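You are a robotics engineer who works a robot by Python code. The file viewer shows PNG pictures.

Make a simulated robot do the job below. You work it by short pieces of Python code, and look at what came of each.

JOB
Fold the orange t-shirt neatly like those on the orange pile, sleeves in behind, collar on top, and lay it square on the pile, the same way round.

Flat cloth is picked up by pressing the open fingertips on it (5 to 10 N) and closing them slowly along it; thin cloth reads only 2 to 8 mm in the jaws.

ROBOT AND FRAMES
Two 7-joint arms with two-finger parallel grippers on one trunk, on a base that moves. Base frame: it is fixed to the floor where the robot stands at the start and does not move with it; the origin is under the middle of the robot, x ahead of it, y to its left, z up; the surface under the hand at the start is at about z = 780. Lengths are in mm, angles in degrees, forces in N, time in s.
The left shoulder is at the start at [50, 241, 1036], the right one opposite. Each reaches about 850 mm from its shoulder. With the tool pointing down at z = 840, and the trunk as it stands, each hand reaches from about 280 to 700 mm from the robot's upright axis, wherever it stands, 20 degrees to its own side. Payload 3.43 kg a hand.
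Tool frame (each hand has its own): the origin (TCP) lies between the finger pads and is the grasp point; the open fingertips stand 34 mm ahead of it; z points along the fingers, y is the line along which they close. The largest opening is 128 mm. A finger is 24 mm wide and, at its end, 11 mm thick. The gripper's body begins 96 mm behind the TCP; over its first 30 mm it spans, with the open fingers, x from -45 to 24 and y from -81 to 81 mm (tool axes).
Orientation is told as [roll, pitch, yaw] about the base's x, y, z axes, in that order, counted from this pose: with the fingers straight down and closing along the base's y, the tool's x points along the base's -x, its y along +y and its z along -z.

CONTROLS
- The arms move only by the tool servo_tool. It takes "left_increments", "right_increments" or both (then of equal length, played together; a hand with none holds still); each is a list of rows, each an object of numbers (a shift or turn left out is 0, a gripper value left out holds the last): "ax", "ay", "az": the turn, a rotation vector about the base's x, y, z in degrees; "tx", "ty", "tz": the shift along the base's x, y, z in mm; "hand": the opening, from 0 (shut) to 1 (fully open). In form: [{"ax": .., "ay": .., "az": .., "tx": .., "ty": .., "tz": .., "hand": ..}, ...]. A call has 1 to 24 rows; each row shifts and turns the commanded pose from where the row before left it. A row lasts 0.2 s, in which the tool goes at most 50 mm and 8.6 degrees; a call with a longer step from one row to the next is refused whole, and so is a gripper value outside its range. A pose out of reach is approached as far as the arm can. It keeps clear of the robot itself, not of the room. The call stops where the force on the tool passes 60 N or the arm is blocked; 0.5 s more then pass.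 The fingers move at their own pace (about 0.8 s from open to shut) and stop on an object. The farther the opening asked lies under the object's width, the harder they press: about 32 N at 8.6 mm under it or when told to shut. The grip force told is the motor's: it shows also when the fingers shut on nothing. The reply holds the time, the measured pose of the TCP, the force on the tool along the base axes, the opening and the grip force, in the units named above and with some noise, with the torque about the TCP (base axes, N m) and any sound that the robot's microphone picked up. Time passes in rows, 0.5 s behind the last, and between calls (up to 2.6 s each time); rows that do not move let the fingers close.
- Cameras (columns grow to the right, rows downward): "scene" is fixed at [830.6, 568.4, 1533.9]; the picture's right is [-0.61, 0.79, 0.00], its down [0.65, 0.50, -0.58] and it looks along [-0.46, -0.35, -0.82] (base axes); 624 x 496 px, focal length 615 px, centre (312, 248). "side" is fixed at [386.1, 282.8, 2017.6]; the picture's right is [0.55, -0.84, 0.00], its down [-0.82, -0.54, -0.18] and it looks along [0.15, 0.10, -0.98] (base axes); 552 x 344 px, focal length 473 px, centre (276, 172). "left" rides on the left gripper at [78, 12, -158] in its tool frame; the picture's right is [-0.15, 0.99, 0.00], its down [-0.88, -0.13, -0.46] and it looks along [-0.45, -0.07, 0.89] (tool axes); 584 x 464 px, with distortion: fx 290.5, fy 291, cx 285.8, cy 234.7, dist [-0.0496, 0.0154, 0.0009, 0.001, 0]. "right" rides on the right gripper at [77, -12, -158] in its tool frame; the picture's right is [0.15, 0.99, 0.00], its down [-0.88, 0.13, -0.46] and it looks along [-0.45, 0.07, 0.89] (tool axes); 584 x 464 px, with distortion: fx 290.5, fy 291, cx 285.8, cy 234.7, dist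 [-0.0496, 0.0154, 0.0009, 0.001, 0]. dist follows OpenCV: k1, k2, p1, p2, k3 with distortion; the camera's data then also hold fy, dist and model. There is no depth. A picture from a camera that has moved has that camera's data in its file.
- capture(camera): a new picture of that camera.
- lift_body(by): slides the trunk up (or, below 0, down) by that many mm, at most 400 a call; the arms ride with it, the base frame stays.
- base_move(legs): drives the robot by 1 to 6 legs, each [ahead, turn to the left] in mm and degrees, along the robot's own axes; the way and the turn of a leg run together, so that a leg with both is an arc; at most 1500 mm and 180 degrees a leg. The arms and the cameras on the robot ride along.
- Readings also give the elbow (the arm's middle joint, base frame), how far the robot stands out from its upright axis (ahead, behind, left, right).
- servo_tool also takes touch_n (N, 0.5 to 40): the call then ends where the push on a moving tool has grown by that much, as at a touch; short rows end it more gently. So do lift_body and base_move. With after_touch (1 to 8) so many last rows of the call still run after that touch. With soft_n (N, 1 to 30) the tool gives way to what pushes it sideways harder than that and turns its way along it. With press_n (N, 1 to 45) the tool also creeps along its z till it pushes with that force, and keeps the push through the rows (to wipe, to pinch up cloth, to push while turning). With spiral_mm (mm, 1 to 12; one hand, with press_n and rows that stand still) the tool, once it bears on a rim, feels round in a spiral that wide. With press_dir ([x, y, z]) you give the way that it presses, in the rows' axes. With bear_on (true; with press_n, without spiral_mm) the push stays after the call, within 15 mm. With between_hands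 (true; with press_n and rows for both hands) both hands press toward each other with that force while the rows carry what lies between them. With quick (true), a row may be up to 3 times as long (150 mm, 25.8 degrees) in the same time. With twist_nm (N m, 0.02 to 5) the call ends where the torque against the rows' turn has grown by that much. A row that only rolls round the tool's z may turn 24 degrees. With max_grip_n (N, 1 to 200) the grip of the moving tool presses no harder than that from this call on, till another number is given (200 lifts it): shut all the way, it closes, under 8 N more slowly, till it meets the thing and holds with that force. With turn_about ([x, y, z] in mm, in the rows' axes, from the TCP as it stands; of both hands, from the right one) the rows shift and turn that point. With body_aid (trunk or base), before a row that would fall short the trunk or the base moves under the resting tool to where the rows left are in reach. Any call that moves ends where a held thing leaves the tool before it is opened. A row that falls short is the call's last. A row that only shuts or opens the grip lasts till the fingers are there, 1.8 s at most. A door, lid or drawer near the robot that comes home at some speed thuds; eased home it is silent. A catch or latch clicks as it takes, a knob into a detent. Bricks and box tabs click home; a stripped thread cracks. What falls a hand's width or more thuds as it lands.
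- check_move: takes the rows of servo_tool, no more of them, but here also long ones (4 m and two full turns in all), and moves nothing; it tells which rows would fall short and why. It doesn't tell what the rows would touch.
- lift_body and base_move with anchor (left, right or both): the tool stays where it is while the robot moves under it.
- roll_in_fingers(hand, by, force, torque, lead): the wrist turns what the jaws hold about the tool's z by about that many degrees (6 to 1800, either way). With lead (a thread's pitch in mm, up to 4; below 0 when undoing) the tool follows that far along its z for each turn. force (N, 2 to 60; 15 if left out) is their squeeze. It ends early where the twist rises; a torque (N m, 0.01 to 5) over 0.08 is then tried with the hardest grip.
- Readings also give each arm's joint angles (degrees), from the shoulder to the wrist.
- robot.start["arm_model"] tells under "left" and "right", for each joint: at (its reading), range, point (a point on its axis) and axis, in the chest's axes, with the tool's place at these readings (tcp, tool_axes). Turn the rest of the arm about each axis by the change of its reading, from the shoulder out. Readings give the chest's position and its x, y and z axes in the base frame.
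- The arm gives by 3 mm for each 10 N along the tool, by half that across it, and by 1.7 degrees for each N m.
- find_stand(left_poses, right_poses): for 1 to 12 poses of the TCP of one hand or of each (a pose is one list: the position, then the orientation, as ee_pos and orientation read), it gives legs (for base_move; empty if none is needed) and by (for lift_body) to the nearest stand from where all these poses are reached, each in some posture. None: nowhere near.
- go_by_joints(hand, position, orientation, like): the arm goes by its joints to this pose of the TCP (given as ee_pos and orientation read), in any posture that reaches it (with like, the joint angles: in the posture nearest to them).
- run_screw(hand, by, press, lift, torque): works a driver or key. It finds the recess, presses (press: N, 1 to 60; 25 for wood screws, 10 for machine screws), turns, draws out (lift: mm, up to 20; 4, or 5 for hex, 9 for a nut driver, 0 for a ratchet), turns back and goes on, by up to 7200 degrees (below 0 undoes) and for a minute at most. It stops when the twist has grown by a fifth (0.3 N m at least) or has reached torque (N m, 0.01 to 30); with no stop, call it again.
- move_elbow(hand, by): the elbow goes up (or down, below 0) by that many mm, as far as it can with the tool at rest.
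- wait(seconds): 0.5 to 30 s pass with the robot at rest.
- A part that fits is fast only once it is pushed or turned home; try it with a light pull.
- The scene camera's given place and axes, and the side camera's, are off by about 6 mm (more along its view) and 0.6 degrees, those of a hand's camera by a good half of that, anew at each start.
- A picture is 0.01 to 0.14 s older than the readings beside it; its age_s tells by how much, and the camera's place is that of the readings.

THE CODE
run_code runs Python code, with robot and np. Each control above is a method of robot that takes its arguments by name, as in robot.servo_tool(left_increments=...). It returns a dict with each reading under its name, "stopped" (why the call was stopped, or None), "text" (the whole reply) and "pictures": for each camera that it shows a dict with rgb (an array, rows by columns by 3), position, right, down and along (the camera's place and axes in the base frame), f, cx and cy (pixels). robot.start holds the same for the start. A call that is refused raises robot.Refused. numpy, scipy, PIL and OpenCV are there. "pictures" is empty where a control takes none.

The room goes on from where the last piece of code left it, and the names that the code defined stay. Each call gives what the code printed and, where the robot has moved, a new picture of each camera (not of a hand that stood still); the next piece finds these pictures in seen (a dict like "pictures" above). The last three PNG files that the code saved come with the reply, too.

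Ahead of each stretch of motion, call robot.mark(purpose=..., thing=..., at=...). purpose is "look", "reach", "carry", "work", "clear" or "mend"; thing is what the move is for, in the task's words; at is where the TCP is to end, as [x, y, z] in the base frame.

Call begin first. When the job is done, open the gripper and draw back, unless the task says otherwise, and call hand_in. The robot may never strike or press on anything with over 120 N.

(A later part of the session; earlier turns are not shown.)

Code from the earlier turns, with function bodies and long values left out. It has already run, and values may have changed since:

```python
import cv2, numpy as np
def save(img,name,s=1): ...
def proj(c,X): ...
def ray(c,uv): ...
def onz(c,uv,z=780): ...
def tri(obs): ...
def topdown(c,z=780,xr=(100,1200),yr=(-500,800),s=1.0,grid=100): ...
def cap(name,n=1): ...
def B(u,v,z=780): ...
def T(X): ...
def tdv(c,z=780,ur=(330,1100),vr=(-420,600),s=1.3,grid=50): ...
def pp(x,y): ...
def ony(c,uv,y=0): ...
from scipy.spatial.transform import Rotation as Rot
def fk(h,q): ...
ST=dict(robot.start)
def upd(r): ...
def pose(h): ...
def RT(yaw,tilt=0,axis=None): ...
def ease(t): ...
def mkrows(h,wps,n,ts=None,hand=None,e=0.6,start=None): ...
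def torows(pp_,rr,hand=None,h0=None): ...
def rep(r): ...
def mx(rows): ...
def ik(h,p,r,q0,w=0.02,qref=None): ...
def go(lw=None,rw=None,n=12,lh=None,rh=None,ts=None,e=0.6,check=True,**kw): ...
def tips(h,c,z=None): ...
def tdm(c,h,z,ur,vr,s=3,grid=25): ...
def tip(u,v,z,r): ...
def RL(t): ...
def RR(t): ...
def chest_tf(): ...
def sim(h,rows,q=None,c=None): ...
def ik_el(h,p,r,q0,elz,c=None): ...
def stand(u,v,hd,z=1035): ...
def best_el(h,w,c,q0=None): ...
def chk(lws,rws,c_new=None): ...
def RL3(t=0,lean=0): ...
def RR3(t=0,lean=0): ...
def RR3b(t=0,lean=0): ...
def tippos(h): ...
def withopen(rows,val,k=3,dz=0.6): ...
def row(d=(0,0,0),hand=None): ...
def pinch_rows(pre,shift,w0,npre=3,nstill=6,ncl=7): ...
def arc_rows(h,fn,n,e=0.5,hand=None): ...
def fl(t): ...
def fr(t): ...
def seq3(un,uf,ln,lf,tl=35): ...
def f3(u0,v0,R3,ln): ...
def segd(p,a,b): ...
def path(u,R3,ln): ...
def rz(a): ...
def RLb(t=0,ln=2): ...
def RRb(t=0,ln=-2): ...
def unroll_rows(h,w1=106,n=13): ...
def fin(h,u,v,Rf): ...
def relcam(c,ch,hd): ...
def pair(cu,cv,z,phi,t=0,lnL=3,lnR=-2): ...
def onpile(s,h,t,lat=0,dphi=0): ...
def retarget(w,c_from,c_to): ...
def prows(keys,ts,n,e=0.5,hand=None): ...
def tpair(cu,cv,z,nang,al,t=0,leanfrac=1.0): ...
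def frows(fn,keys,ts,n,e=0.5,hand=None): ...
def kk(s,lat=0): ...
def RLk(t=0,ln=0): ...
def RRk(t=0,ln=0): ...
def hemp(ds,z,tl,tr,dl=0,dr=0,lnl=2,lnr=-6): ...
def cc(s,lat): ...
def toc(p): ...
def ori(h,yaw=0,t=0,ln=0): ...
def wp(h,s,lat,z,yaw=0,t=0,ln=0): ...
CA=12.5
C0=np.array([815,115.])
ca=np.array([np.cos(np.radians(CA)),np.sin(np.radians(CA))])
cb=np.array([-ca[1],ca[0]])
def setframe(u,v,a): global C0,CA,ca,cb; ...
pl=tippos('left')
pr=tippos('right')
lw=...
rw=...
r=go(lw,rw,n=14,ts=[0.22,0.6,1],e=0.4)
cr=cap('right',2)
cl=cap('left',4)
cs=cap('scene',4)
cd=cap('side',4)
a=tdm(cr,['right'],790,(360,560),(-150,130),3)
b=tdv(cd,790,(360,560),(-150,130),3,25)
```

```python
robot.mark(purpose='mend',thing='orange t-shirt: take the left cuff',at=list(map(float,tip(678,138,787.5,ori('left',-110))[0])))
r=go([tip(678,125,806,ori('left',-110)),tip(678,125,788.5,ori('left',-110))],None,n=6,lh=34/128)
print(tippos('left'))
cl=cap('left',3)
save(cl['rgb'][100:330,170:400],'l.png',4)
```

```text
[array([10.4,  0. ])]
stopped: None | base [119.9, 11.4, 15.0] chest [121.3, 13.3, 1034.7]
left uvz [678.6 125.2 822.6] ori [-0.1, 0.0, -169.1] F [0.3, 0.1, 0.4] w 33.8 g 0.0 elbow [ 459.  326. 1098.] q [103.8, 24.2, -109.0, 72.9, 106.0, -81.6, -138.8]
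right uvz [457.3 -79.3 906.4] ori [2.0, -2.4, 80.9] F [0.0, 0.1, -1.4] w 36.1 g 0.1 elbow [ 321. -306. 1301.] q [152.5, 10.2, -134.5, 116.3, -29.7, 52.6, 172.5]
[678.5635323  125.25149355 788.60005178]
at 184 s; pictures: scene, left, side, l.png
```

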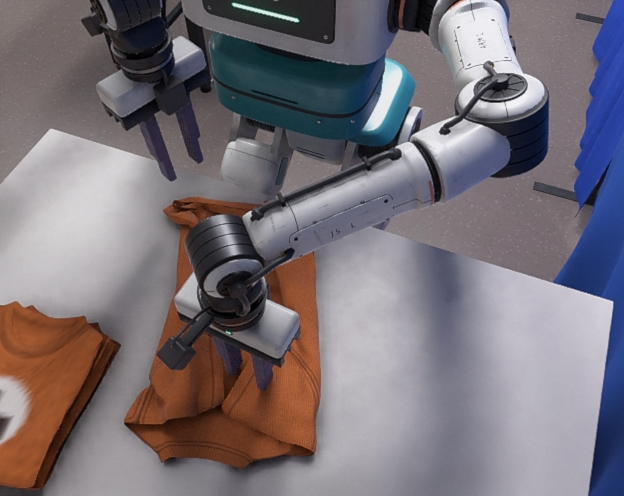

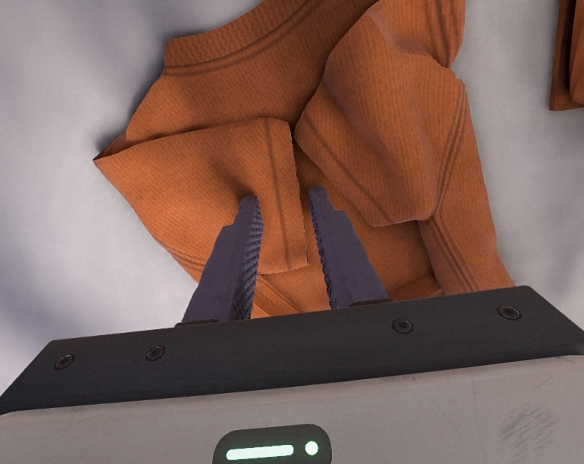

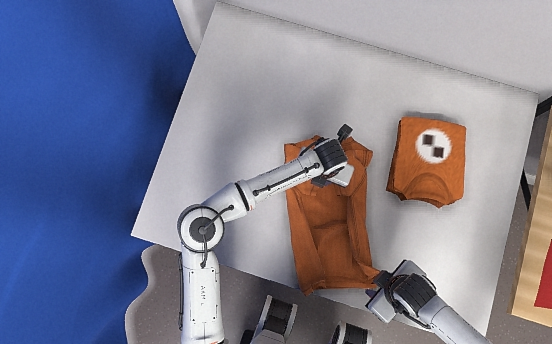

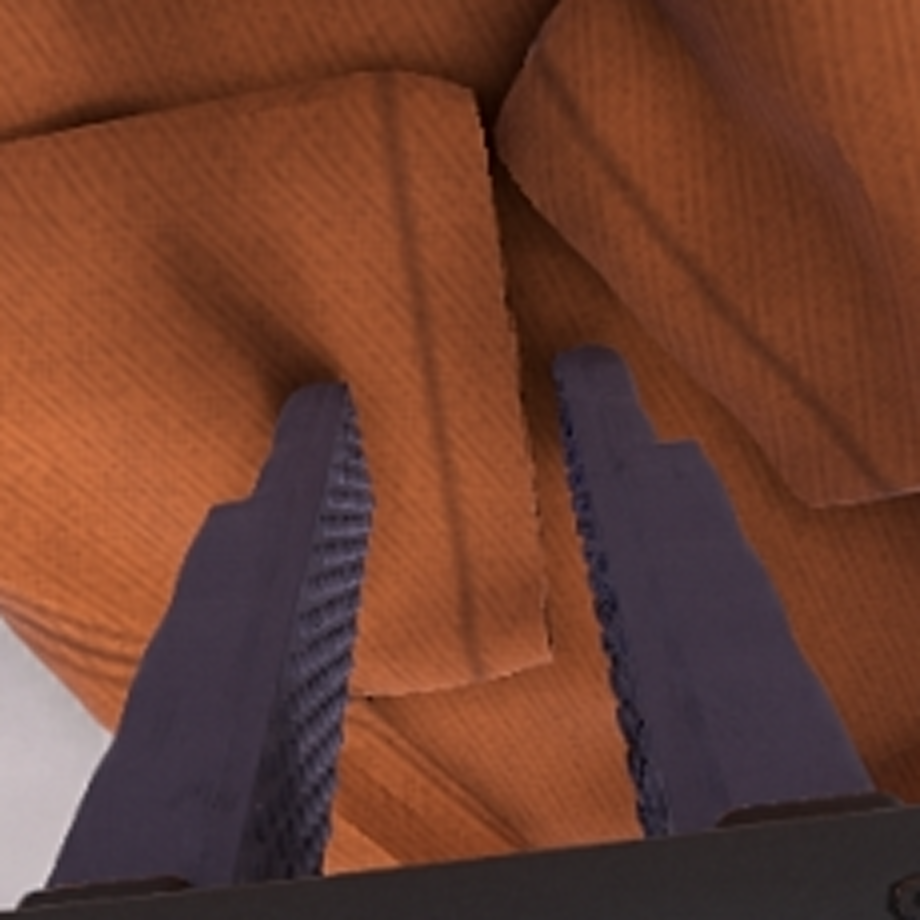

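```python
def edge_rows(h,dirv,shift,dz=-1.5,n=6):
    w0=ST[h+'_grip_width']/128; ws=np.linspace(w0,0.085,n+1)[1:]
    d=np.array(dirv,float); d=d/np.linalg.norm(d)*shift/(n+1)
    return [row((0,0,dz))]+[row((d[0],d[1],0),w) for w in ws]+[row((d[0],d[1],0),0.0)]+[row(hand=0.0) for _ in range(2)]
r=robot.servo_tool(left_increments=edge_rows('left',(0.087,0.996),13)); rep(r)
cl1=cap('left',2)
r=robot.servo_tool(left_increments=[row((0,0,5)),row((0,0,9)),row((0,0,9)),row((0,0,5))]); rep(r)
cl=cap('left',2); cs=cap('scene',2)
save(np.hstack([cl1['rgb'][60:330,120:450],cl['rgb'][60:330,120:450]]),'l.png',2.6)
save(cs['rgb'][300:,100:360],'sc.png',4)
```

```text
stopped: None | base [119.9, 11.4, 15.0] chest [121.3, 13.3, 1034.8]
left uvz [678.9 137.9 821.4] ori [-0.1, 0.1, -169.1] F [0.7, -0.9, 0.1] w 3.0 g 4.1 elbow [ 455.  334. 1100.] q [104.6, 25.8, -110.5, 73.8, 106.6, -80.6, -140.0]
right uvz [457.2 -79.3 906.4] ori [2.0, -2.4, 80.9] F [-0.1, 0.1, -1.3] w 36.1 g 0.0 elbow [ 321. -306. 1301.] q [152.5, 10.2, -134.5, 116.3, -29.7, 52.6, 172.5]
stopped: None | base [119.9, 11.4, 15.0] chest [121.3, 13.4, 1034.8]
left uvz [679.3 138.6 849.1] ori [0.0, 0.1, -169.1] F [0.2, -0.3, -2.2] w 3.0 g 4.5 elbow [ 452.  335. 1111.] q [106.6, 25.9, -108.7, 73.0, 107.5, -83.9, -140.5]
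right uvz [457.3 -79.2 906.4] ori [2.0, -2.4, 80.9] F [0.0, 0.1, -1.3] w 36.1 g 0.0 elbow [ 321. -306. 1301.] q [152.5, 10.2, -134.5, 116.3, -29.7, 52.6, 172.5]
at 187 s; pictures: scene, left, side, l.png, sc.png
```

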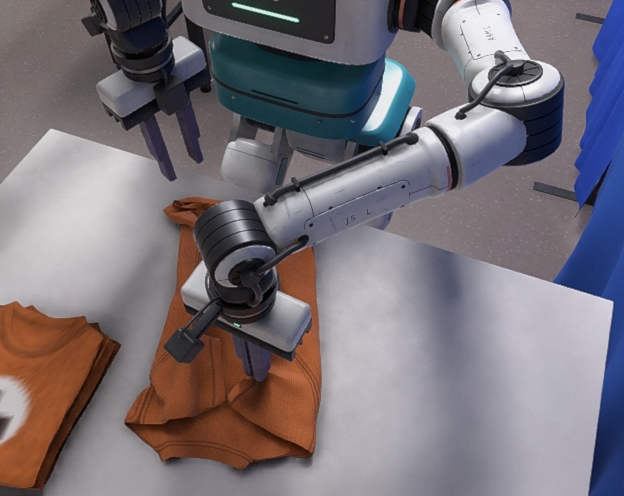

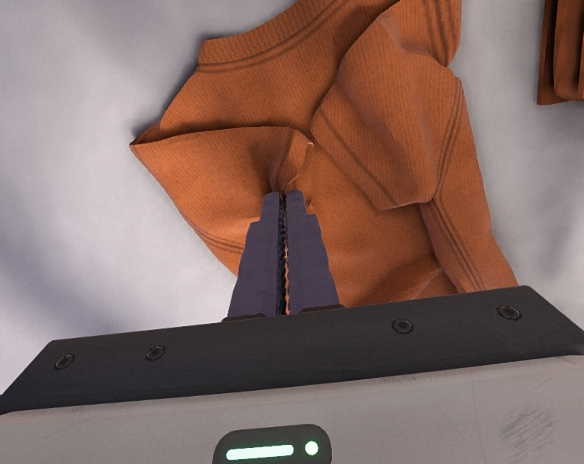

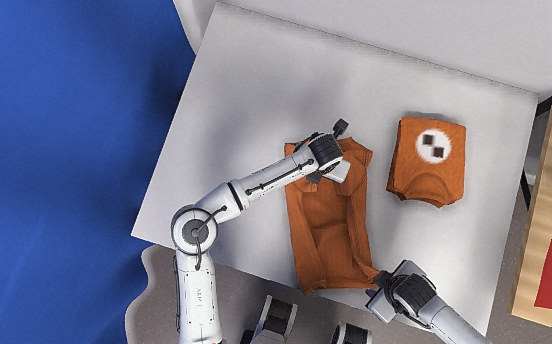

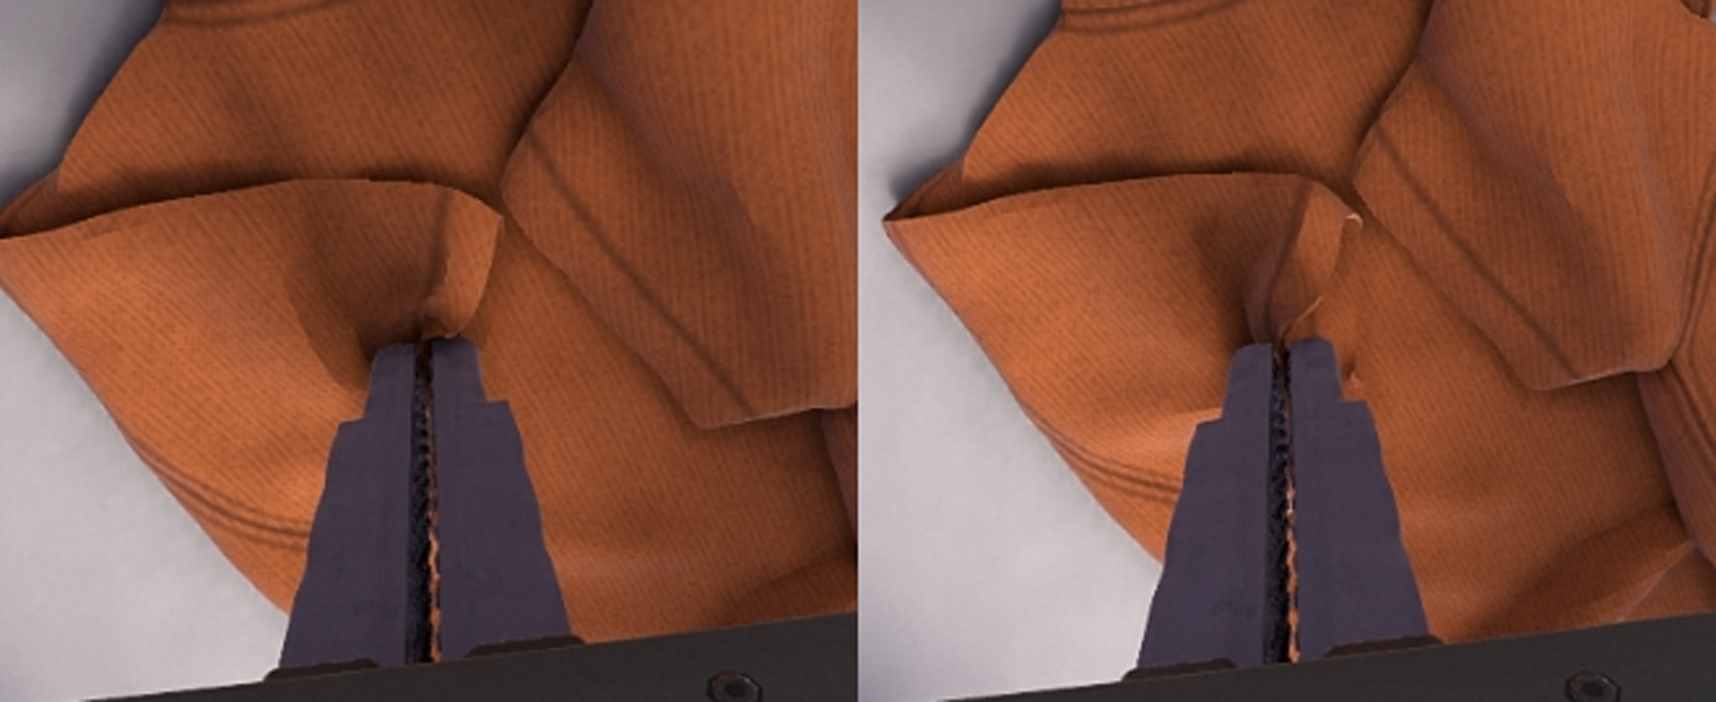

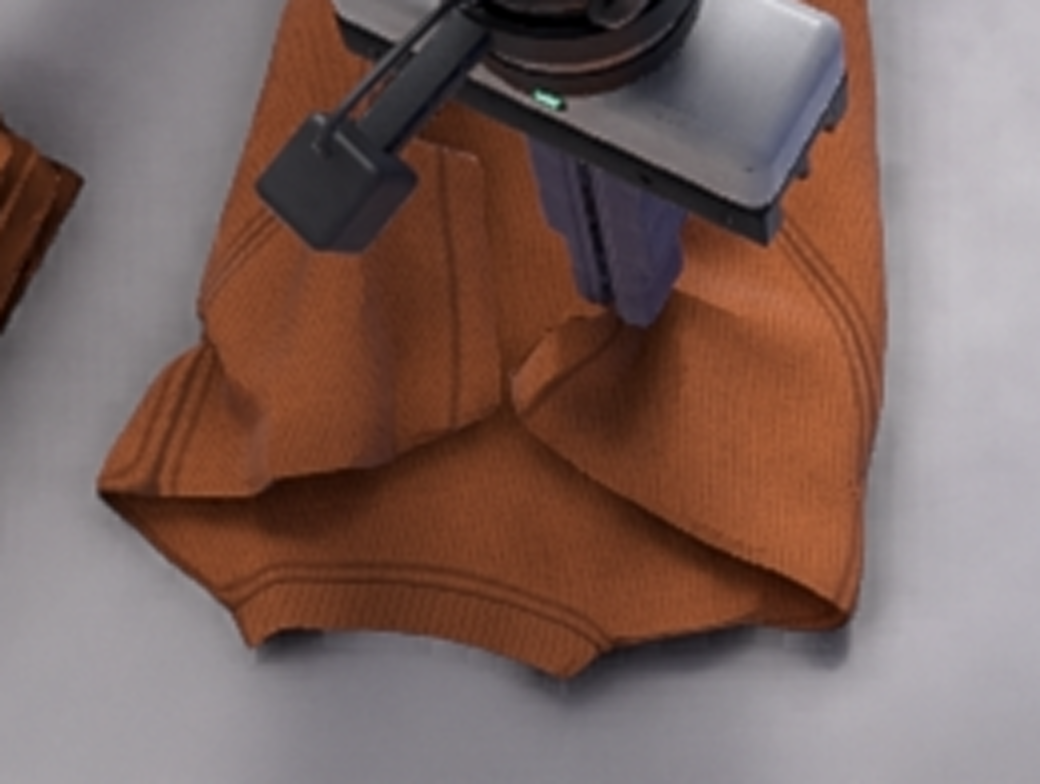

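```python
def oriw(h,cax,tilt=0,ln=0):
    "cax: table angle the hand camera points to (closing axis is across it); tilt>0: fingers point to the camera side; ln>0: fingers point 90 deg right of it"
    r0=rz(cax-99)*RLk(0,0) if h=='left' else rz(cax+81)*RRk(0,0)
    a3=B(np.cos(np.radians(cax)),np.sin(np.radians(cax)),0); b3=B(-np.sin(np.radians(cax)),np.cos(np.radians(cax)),0)
    return Rot.from_rotvec(-b3*np.radians(tilt))*Rot.from_rotvec(-a3*np.radians(ln))*r0
print((oriw('left',-5).inv()*ori('left',-110)).magnitude(),(oriw('right',30).inv()*ori('right',105)).magnitude())
robot.mark(purpose='mend',thing='orange t-shirt: hold the left sleeve up, reach for the right cuff',at=list(map(float,tip(682,78,835,oriw('right',30,9))[0])))
a=cc(-122,95); b=cc(-132,135)
lw=[tip(679,145,828,oriw('left',-2,0,4)),tip(a[0],a[1],858,oriw('left',6,0,12)),tip(b[0],b[1],862,oriw('left',12,0,18))]
rw=[tip(510,-60,885,ori('right',5,0,-3)),tip(610,10,875,ori('right',62,4,-2)),tip(688,77,840,oriw('right',30,10))]
rr_=mkrows('right',rw,22,[0.3,0.66,1],None,0.3)
for q,e,el in sim('right',rr_)[::3]+sim('right',rr_)[-1:]: print(np.round(q),np.round(e,1),np.round(el))
r=go(lw,rw,n=22,ts=[0.3,0.66,1],e=0.3,rh=34/128)
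cl=cap('left',2); cr=cap('right',4); cs=cap('scene',3); cd=cap('side',2)
save(np.hstack([cl['rgb'],cr['rgb']]),'hands.png',1.5)
save(tdm(cr,['right'],790,(600,790),(-10,190),4.4),'tdm.png')
```

```text
2.7755575615628914e-17 2.2204460492503126e-16
[ 151.   11. -134.  115.  -31.   54.  168.] 0.0 [ 326. -309. 1298.]
[ 147.   13. -130.  110.  -36.   59.  152.] 0.0 [ 346. -318. 1283.]
[ 140.   13. -126.  103.  -40.   64.  133.] 0.0 [ 372. -317. 1262.]
[ 133.    9. -122.   93.  -46.   68.  109.] 0.0 [ 400. -298. 1237.]
[ 125.    3. -118.   79.  -51.   73.   83.] 0.0 [ 427. -265. 1205.]
[ 119.   -3. -115.   67.  -55.   75.   60.] 0.0 [ 441. -232. 1177.]
[ 114.   -9. -114.   55.  -58.   75.   40.] 0.0 [ 449. -201. 1150.]
[ 109.  -14. -114.   45.  -61.   75.   23.] 0.0 [ 451. -174. 1124.]
[ 109.  -14. -114.   45.  -61.   75.   23.] 0.0 [ 451. -174. 1124.]
[array([9.4, 1.6]), array([19.4,  8.3])]
stopped: None | base [119.9, 11.3, 15.0] chest [121.4, 13.2, 1034.1]
left uvz [636.1 225.8 894.2] ori [18.0, 0.0, -152.3] F [0.7, -0.4, -1.7] w 3.0 g 3.9 elbow [ 366.  455. 1100.] q [110.6, 53.5, -104.1, 89.4, 114.3, -79.6, -133.6]
right uvz [682.6  74.1 873.1] ori [-0.2, 10.0, -134.4] F [0.6, 0.0, -0.7] w 33.1 g 0.1 elbow [ 452. -176. 1120.] q [108.2, -13.6, -111.8, 44.8, -63.0, 76.1, 23.8]
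at 192 s; pictures: scene, right, left, side, hands.png, tdm.png
```

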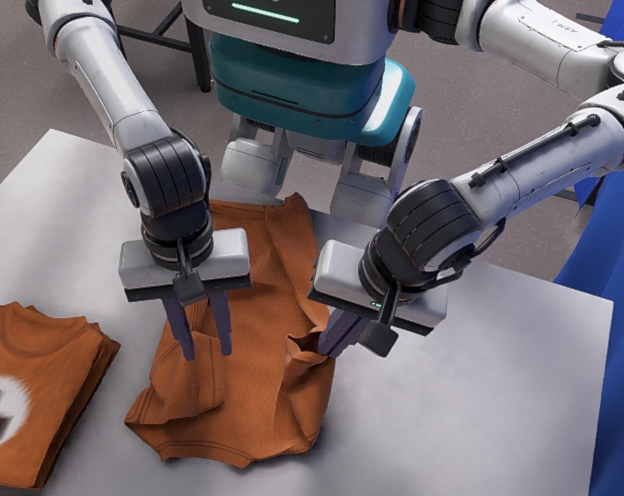

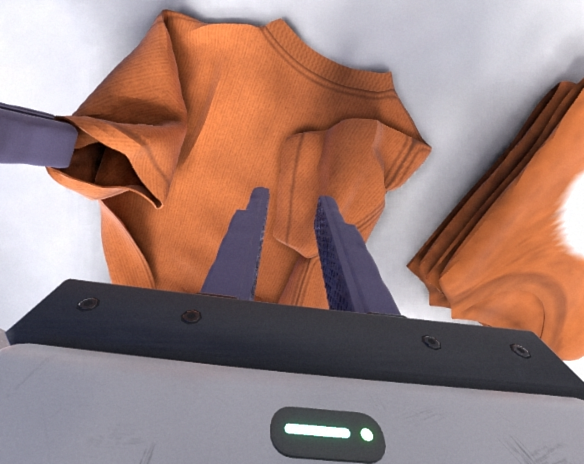

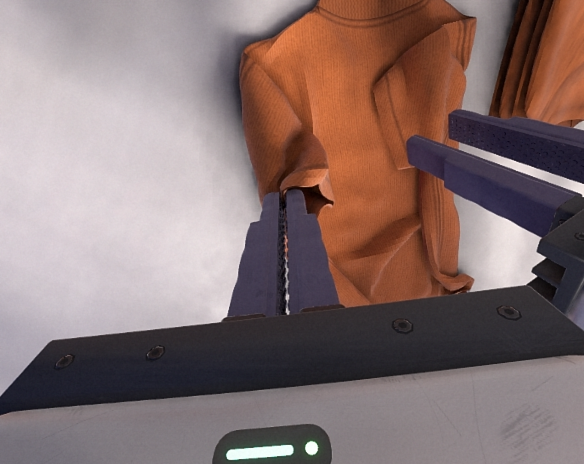

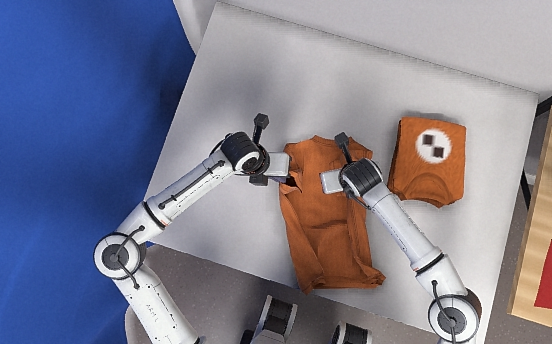

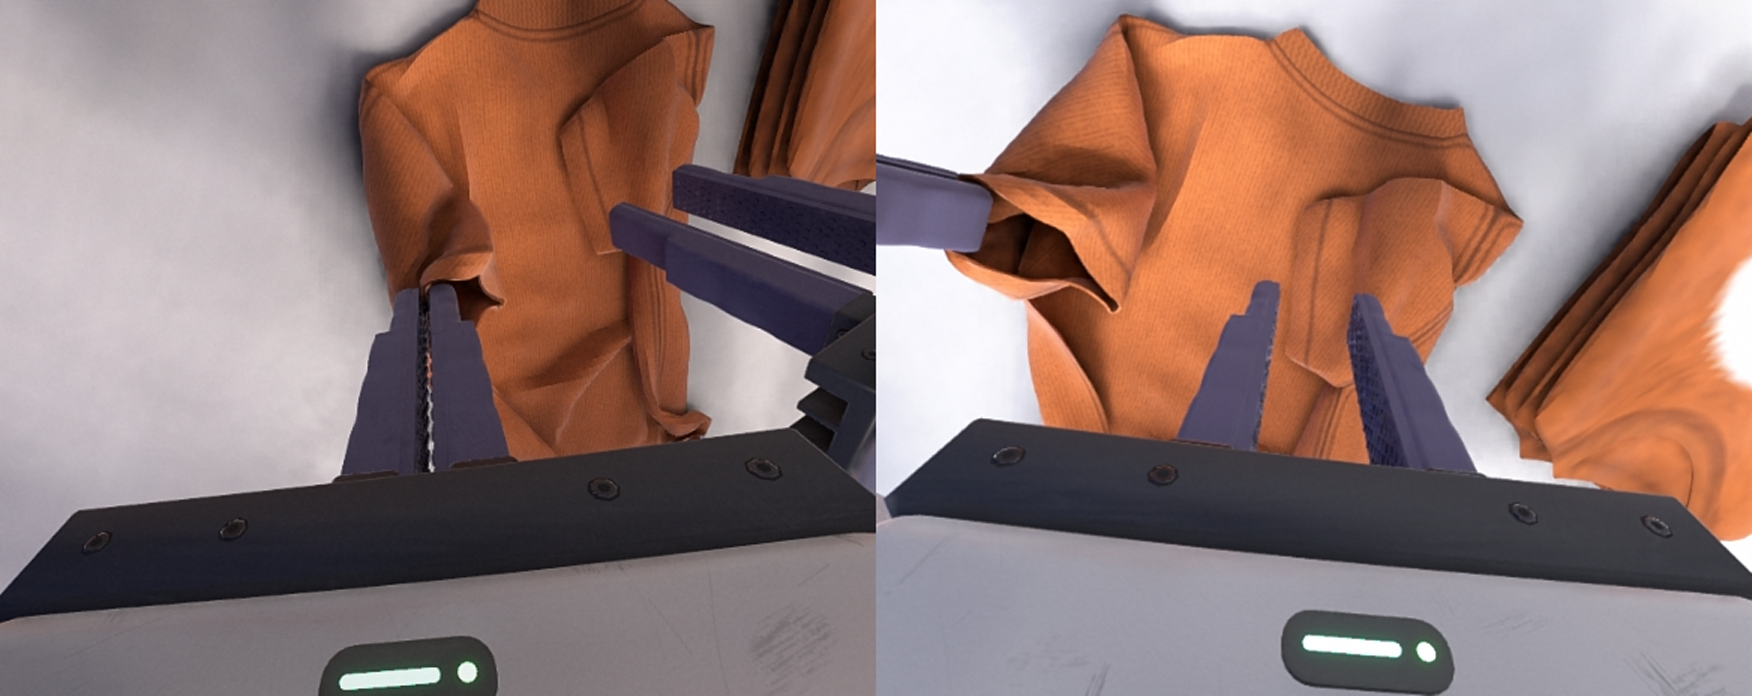

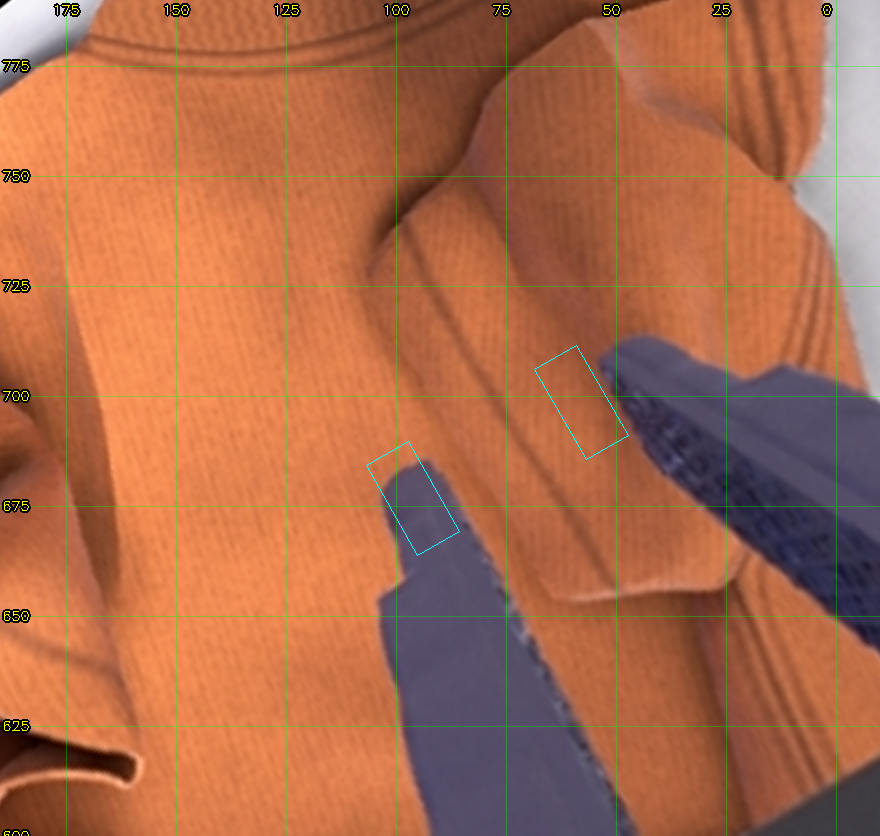

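```python
robot.mark(purpose='mend',thing='orange t-shirt: take the right cuff',at=list(map(float,tip(692,66,788,oriw('right',30,8))[0])))
r=go(None,[tip(686,79,808,oriw('right',30,9)),tip(686,79,789,oriw('right',30,8))],n=6,rh=37/128)
print(tippos('right'))
cr=cap('right',3); cl=cap('left',2)
save(np.hstack([cr['rgb'][100:330,180:410],cl['rgb'][20:250,300:530]]),'r.png',3.8)
```

```text
[array([10.8,  0.5])]
stopped: None | base [119.9, 11.3, 15.0] chest [121.3, 13.3, 1034.1]
left uvz [636.2 225.8 894.1] ori [18.0, 0.0, -152.3] F [0.1, -0.5, -1.5] w 3.0 g 4.2 elbow [ 366.  455. 1100.] q [110.6, 53.5, -104.1, 89.3, 114.3, -79.6, -133.6]
right uvz [681.4  75.8 823. ] ori [0.2, 8.4, -134.1] F [0.5, -0.1, 0.4] w 37.2 g 0.0 elbow [ 457. -167. 1092.] q [102.9, -15.2, -114.0, 43.3, -64.8, 73.7, 23.5]
[685.80155795  78.19413838 789.3649456 ]
at 194 s; pictures: scene, right, side, r.png
```

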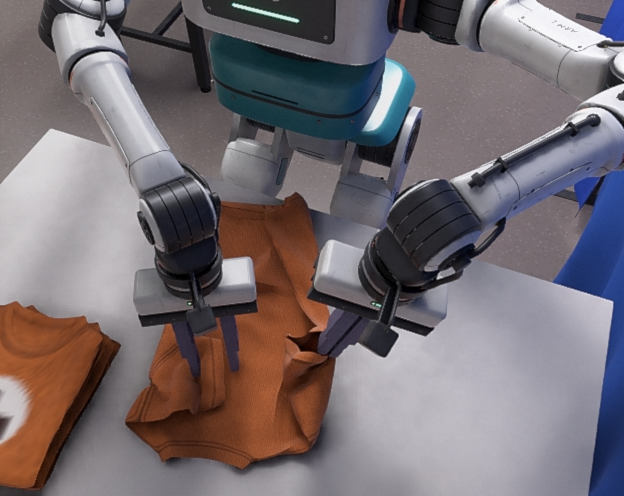

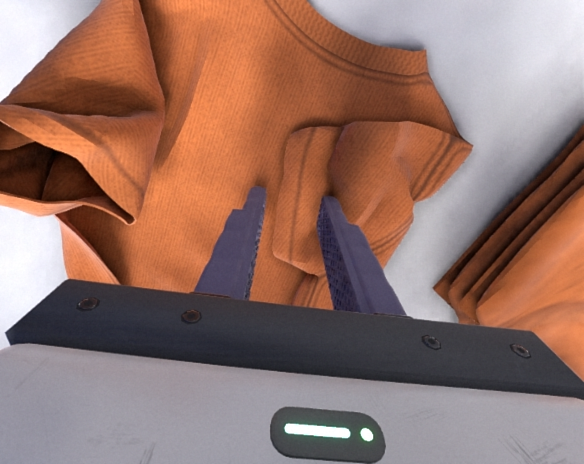

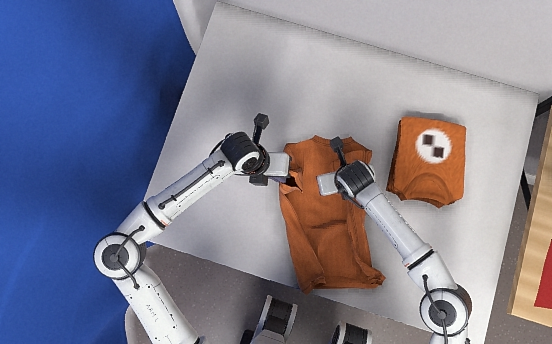

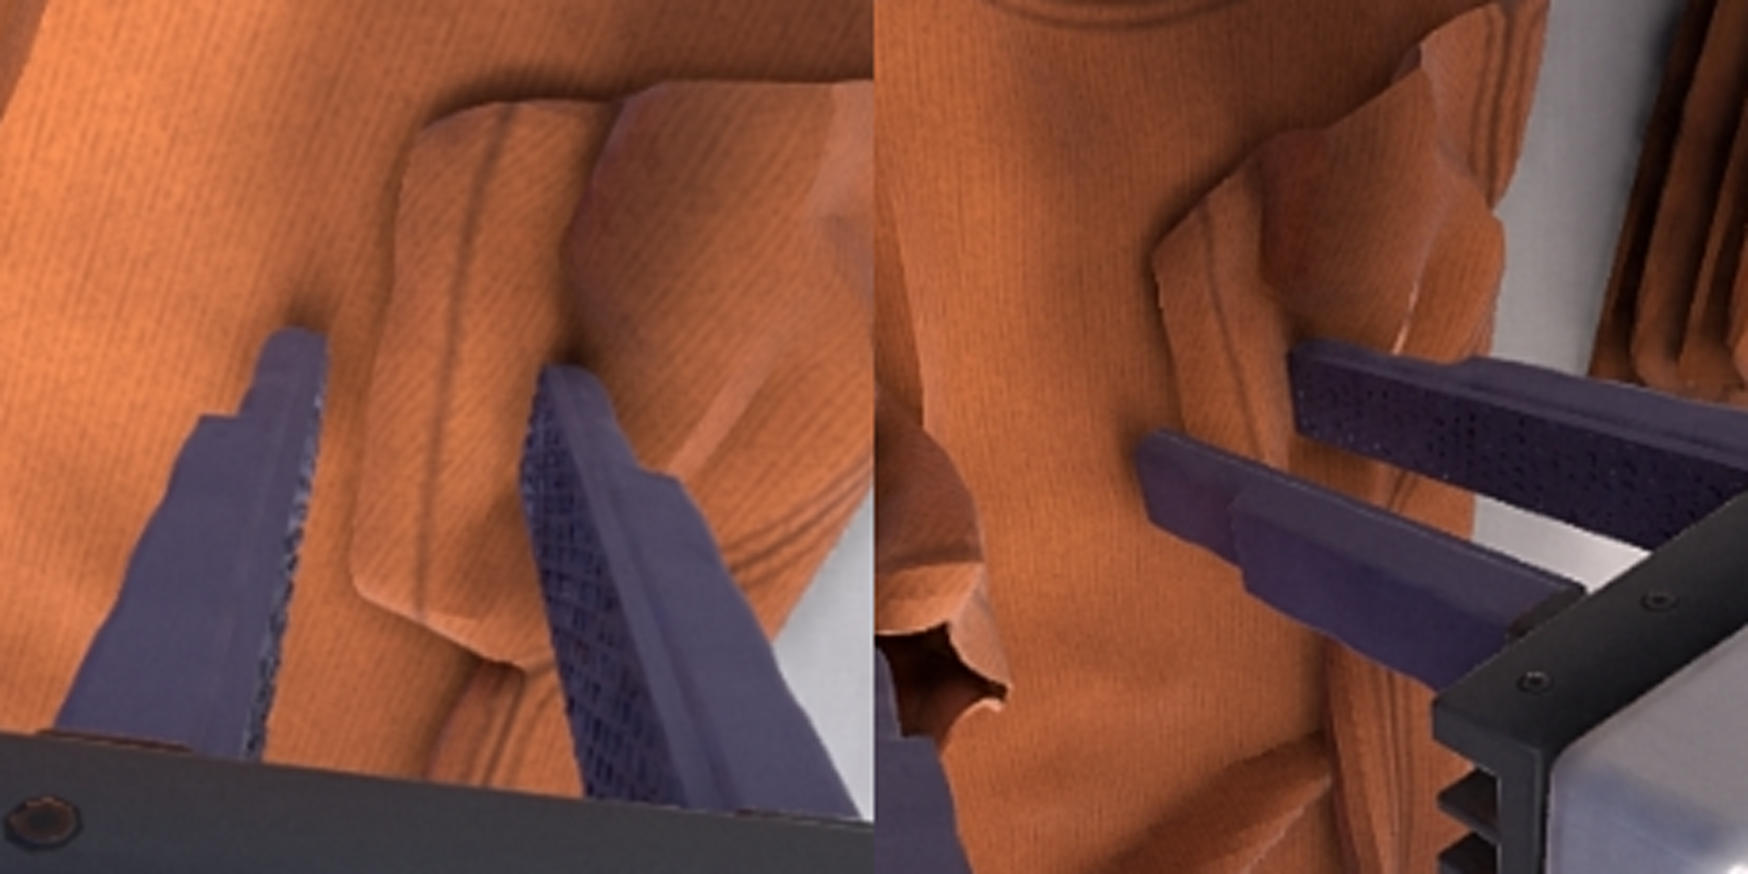

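```python
r=robot.servo_tool(right_increments=edge_rows('right',(0.5,-0.866),14,dz=0.5)[0:]); rep(r)
cl1=cap('left',2)
r=robot.servo_tool(right_increments=[row((0,0,5)),row((-1,1,10)),row((-2,1,10)),row((-1,1,6))]); rep(r)
cl=cap('left',2); cr=cap('right',2)
save(np.hstack([cl1['rgb'][0:270,280:530],cl['rgb'][0:270,280:530],cr['rgb'][60:330,180:480]]),'l.png',2.2)
```

```text
stopped: None | base [119.9, 11.4, 15.0] chest [121.3, 13.3, 1034.1]
left uvz [636.1 226.  894.1] ori [18.0, 0.0, -152.3] F [0.4, -0.7, -1.8] w 3.0 g 3.7 elbow [ 366.  455. 1100.] q [110.6, 53.5, -104.1, 89.3, 114.3, -79.6, -133.6]
right uvz [688.4  64.3 823.6] ori [0.1, 7.9, -134.1] F [-0.6, 0.4, 0.6] w 3.4 g 4.8 elbow [ 459. -172. 1091.] q [102.6, -14.2, -113.9, 42.4, -64.7, 74.4, 21.8]
stopped: None | base [119.9, 11.4, 15.0] chest [121.3, 13.4, 1034.1]
left uvz [636.2 225.9 894. ] ori [18.0, 0.0, -152.3] F [0.3, -0.5, -1.7] w 3.0 g 4.2 elbow [ 366.  455. 1100.] q [110.6, 53.5, -104.1, 89.3, 114.3, -79.6, -133.6]
right uvz [685.   67.1 854. ] ori [0.1, 8.0, -134.1] F [0.3, 1.6, 0.0] w 3.4 g 4.6 elbow [ 455. -171. 1106.] q [105.5, -14.3, -112.2, 42.1, -63.7, 77.3, 21.8]
at 197 s; pictures: scene, right, side, l.png
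```

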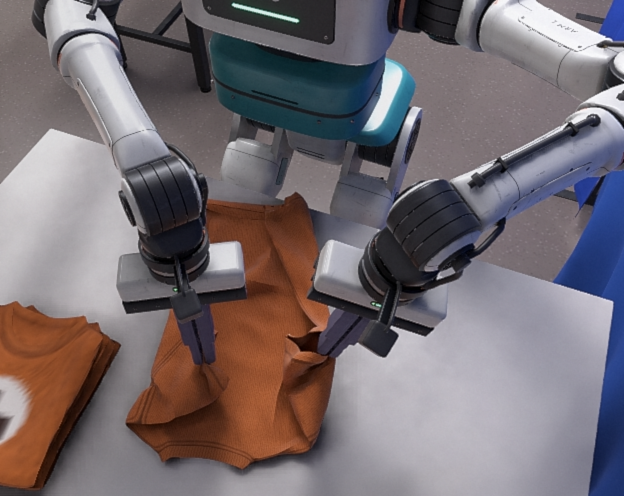

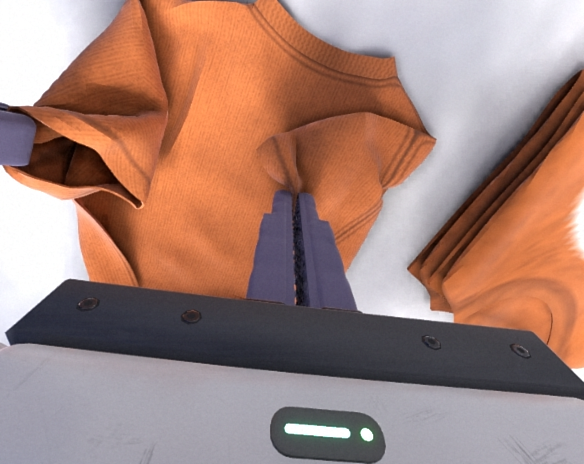

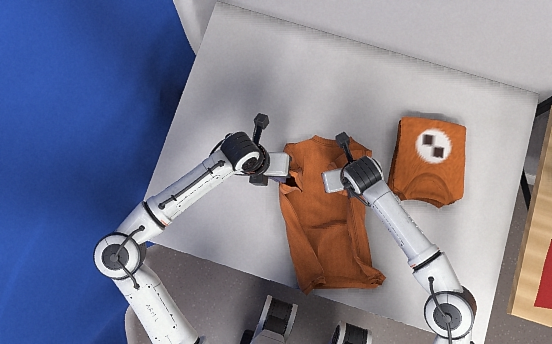

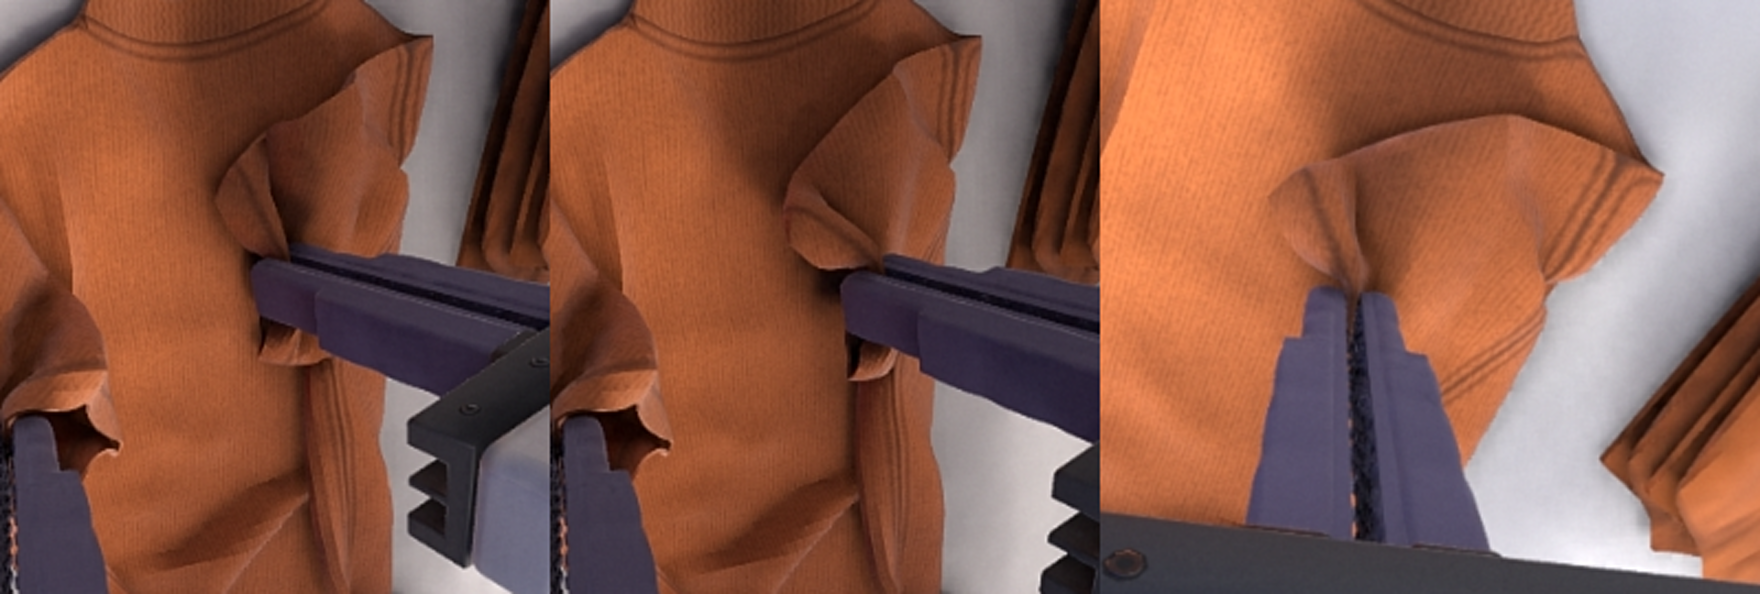

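```python
robot.mark(purpose='mend',thing='orange t-shirt: draw the right sleeve in across the back',at=list(map(float,tip(*cc(-144,24),798,oriw('right',48,5,-15))[0])))
rw=[tip(*cc(-130,-8),846,oriw('right',38,7,-6)),tip(*cc(-142,14),845,oriw('right',47,5,-12))]
r=go(None,rw,n=7)
cl=cap('left',2); cr=cap('right',3); cs=cap('scene',3); cd=cap('side',3)
save(np.hstack([cl['rgb'],cr['rgb']]),'hands.png',1.5)
save(np.hstack([tdv(cs,788,(560,850),(-60,260),2.6,25),tdv(cr,788,(560,850),(-60,260),2.6,25)]),'td.png')
```

```text
[array([9.8, 4.2])]
right hand would fall short: row 7 (row 7: the arm would meet the robot's body; short by 4.0 mm and 2.0 degrees; the last pose is in reach with the trunk moved by 50.0 mm; with body_aid the robot looks for a place from which the rows are in reach)
at 197 s; pictures: scene, side, hands.png, td.png
```

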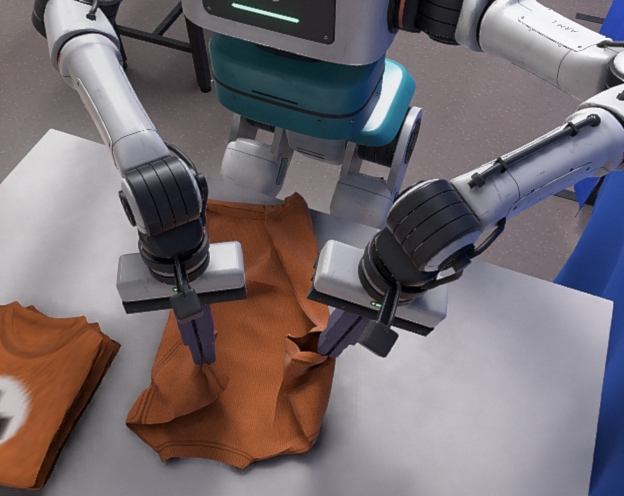

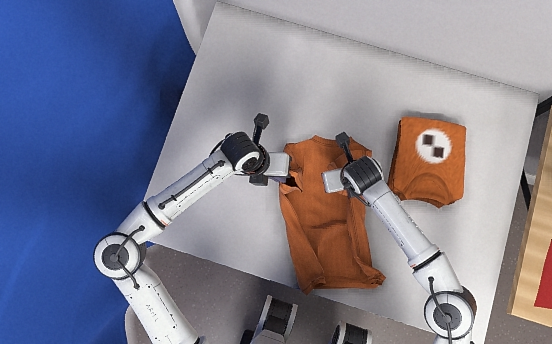

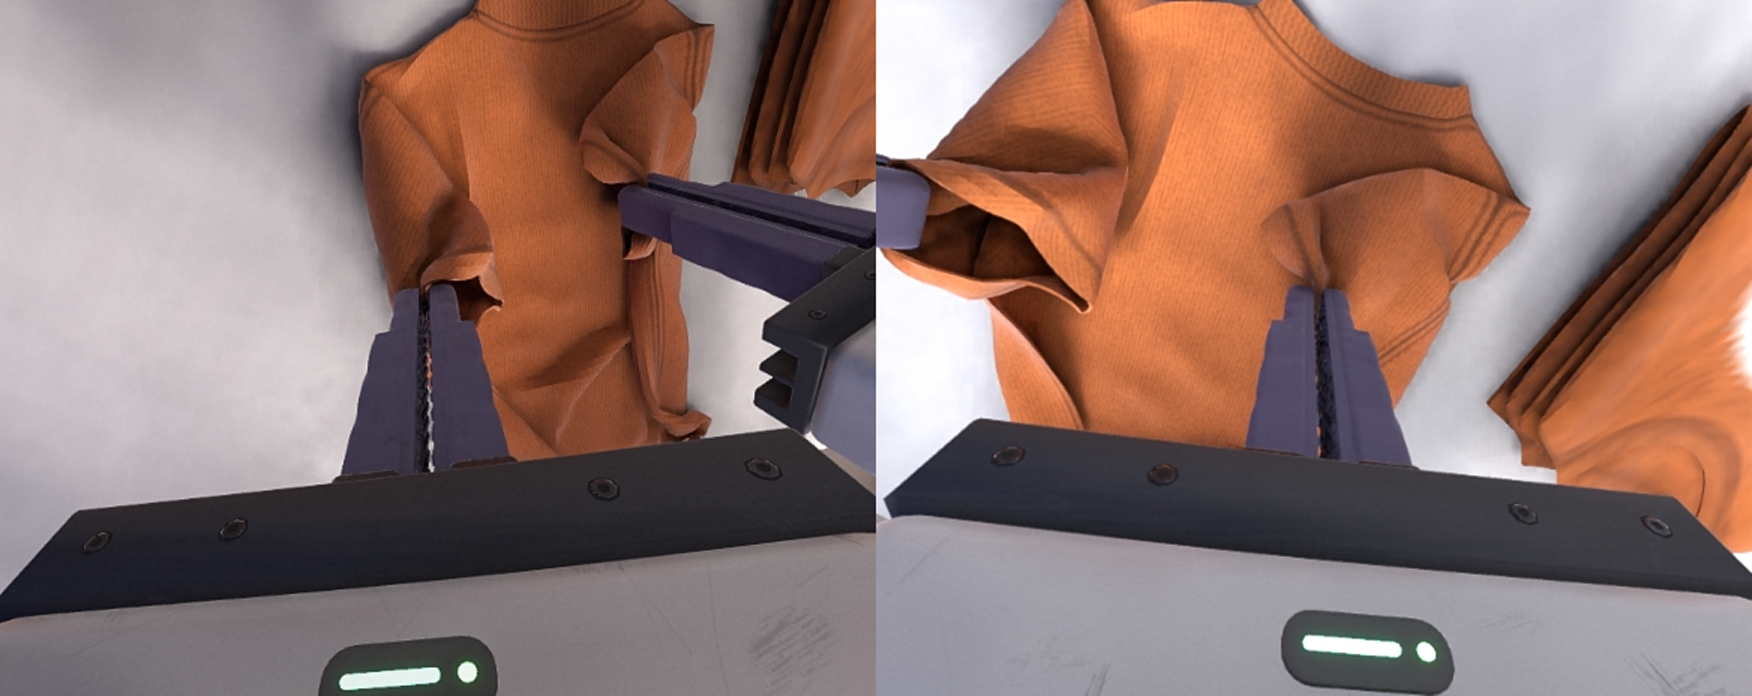

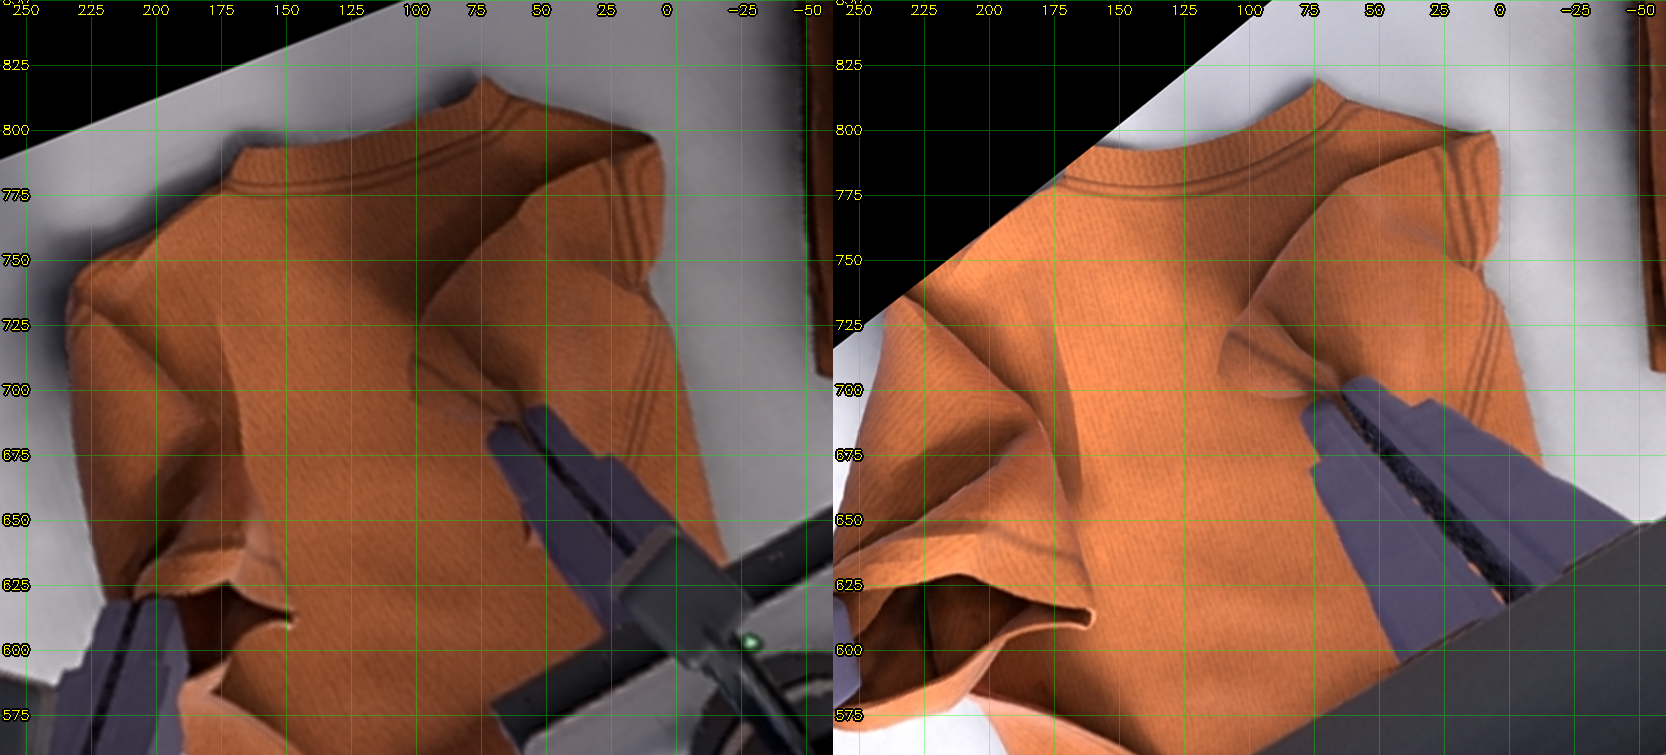

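```python
pl=tippos('left')
def tst(lw,rw,n=14):
    a={'right_increments':mkrows('right',rw,n)}
    if lw: a['left_increments']=mkrows('left',lw,n)
    return robot.check_move(**a)['text'][:260]
for lnl in (None,32):
  for (tl,ln,cx) in [(5,-12,47),(2,-8,47),(2,-20,47),(8,-12,40)]:
    rw=[tip(*cc(-130,-8),846,oriw('right',38,7,-6)),tip(*cc(-142,14),845,oriw('right',cx,tl,ln)),tip(*cc(-144,24),798,oriw('right',cx,tl,ln)),tip(*cc(-160,55),796,oriw('right',cx,tl,ln-4))]
    lw=None if lnl is None else [tip(pl[0]-2,pl[1]+5,pl[2],oriw('left',12,0,lnl))]*1
    if lw:
        L=mkrows('left',lw,4)+[row()]*10
        t=robot.check_move(left_increments=L,right_increments=mkrows('right',rw,14))['text'][:260]
    else: t=tst(None,rw)
    print(lnl,tl,ln,cx,t)
```

```text
None 5 -12 47 right hand would fall short: row 8 (row 8: the arm would meet the robot's body; short by 7.0 mm and 2.0 degrees; no clear posture reaches the last pose from here; it does with the base 100.0 mm ahead and 0.0 to the left; it does with the tool turned by [13.0, 
None 2 -8 47 right hand would fall short: row 7, 8 (row 7: the arm would meet the robot's body; short by 9.0 mm and 4.0 degrees; no clear posture reaches the last pose from here; it does with the base 100.0 mm ahead and 0.0 to the left; it does with the tool turned by [13.
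None 2 -20 47 right hand would fall short: row 7, 8 (row 7: the arm would meet the robot's body; short by 5.0 mm and 5.0 degrees; no clear posture reaches the last pose from here; it does with the base 100.0 mm ahead and 0.0 to the left; it does with the tool turned by [12.
None 8 -12 40 every row is in reach
32 5 -12 47 right hand would fall short: row 8 (row 8: the arm would meet the robot's body; short by 7.0 mm and 2.0 degrees; no clear posture reaches the last pose from here; it does with the base 100.0 mm ahead and 0.0 to the left; it does with the tool turned by [13.0, 
32 2 -8 47 right hand would fall short: row 7, 8 (row 7: the arm would meet the robot's body; short by 9.0 mm and 4.0 degrees; no clear posture reaches the last pose from here; it does with the base 100.0 mm ahead and 0.0 to the left; it does with the tool turned by [13.
32 2 -20 47 right hand would fall short: row 7, 8 (row 7: the arm would meet the robot's body; short by 5.0 mm and 5.0 degrees; no clear posture reaches the last pose from here; it does with the base 100.0 mm ahead and 0.0 to the left; it does with the tool turned by [12.
32 8 -12 40 every row is in reach
at 197 s; pictures: scene, side
```

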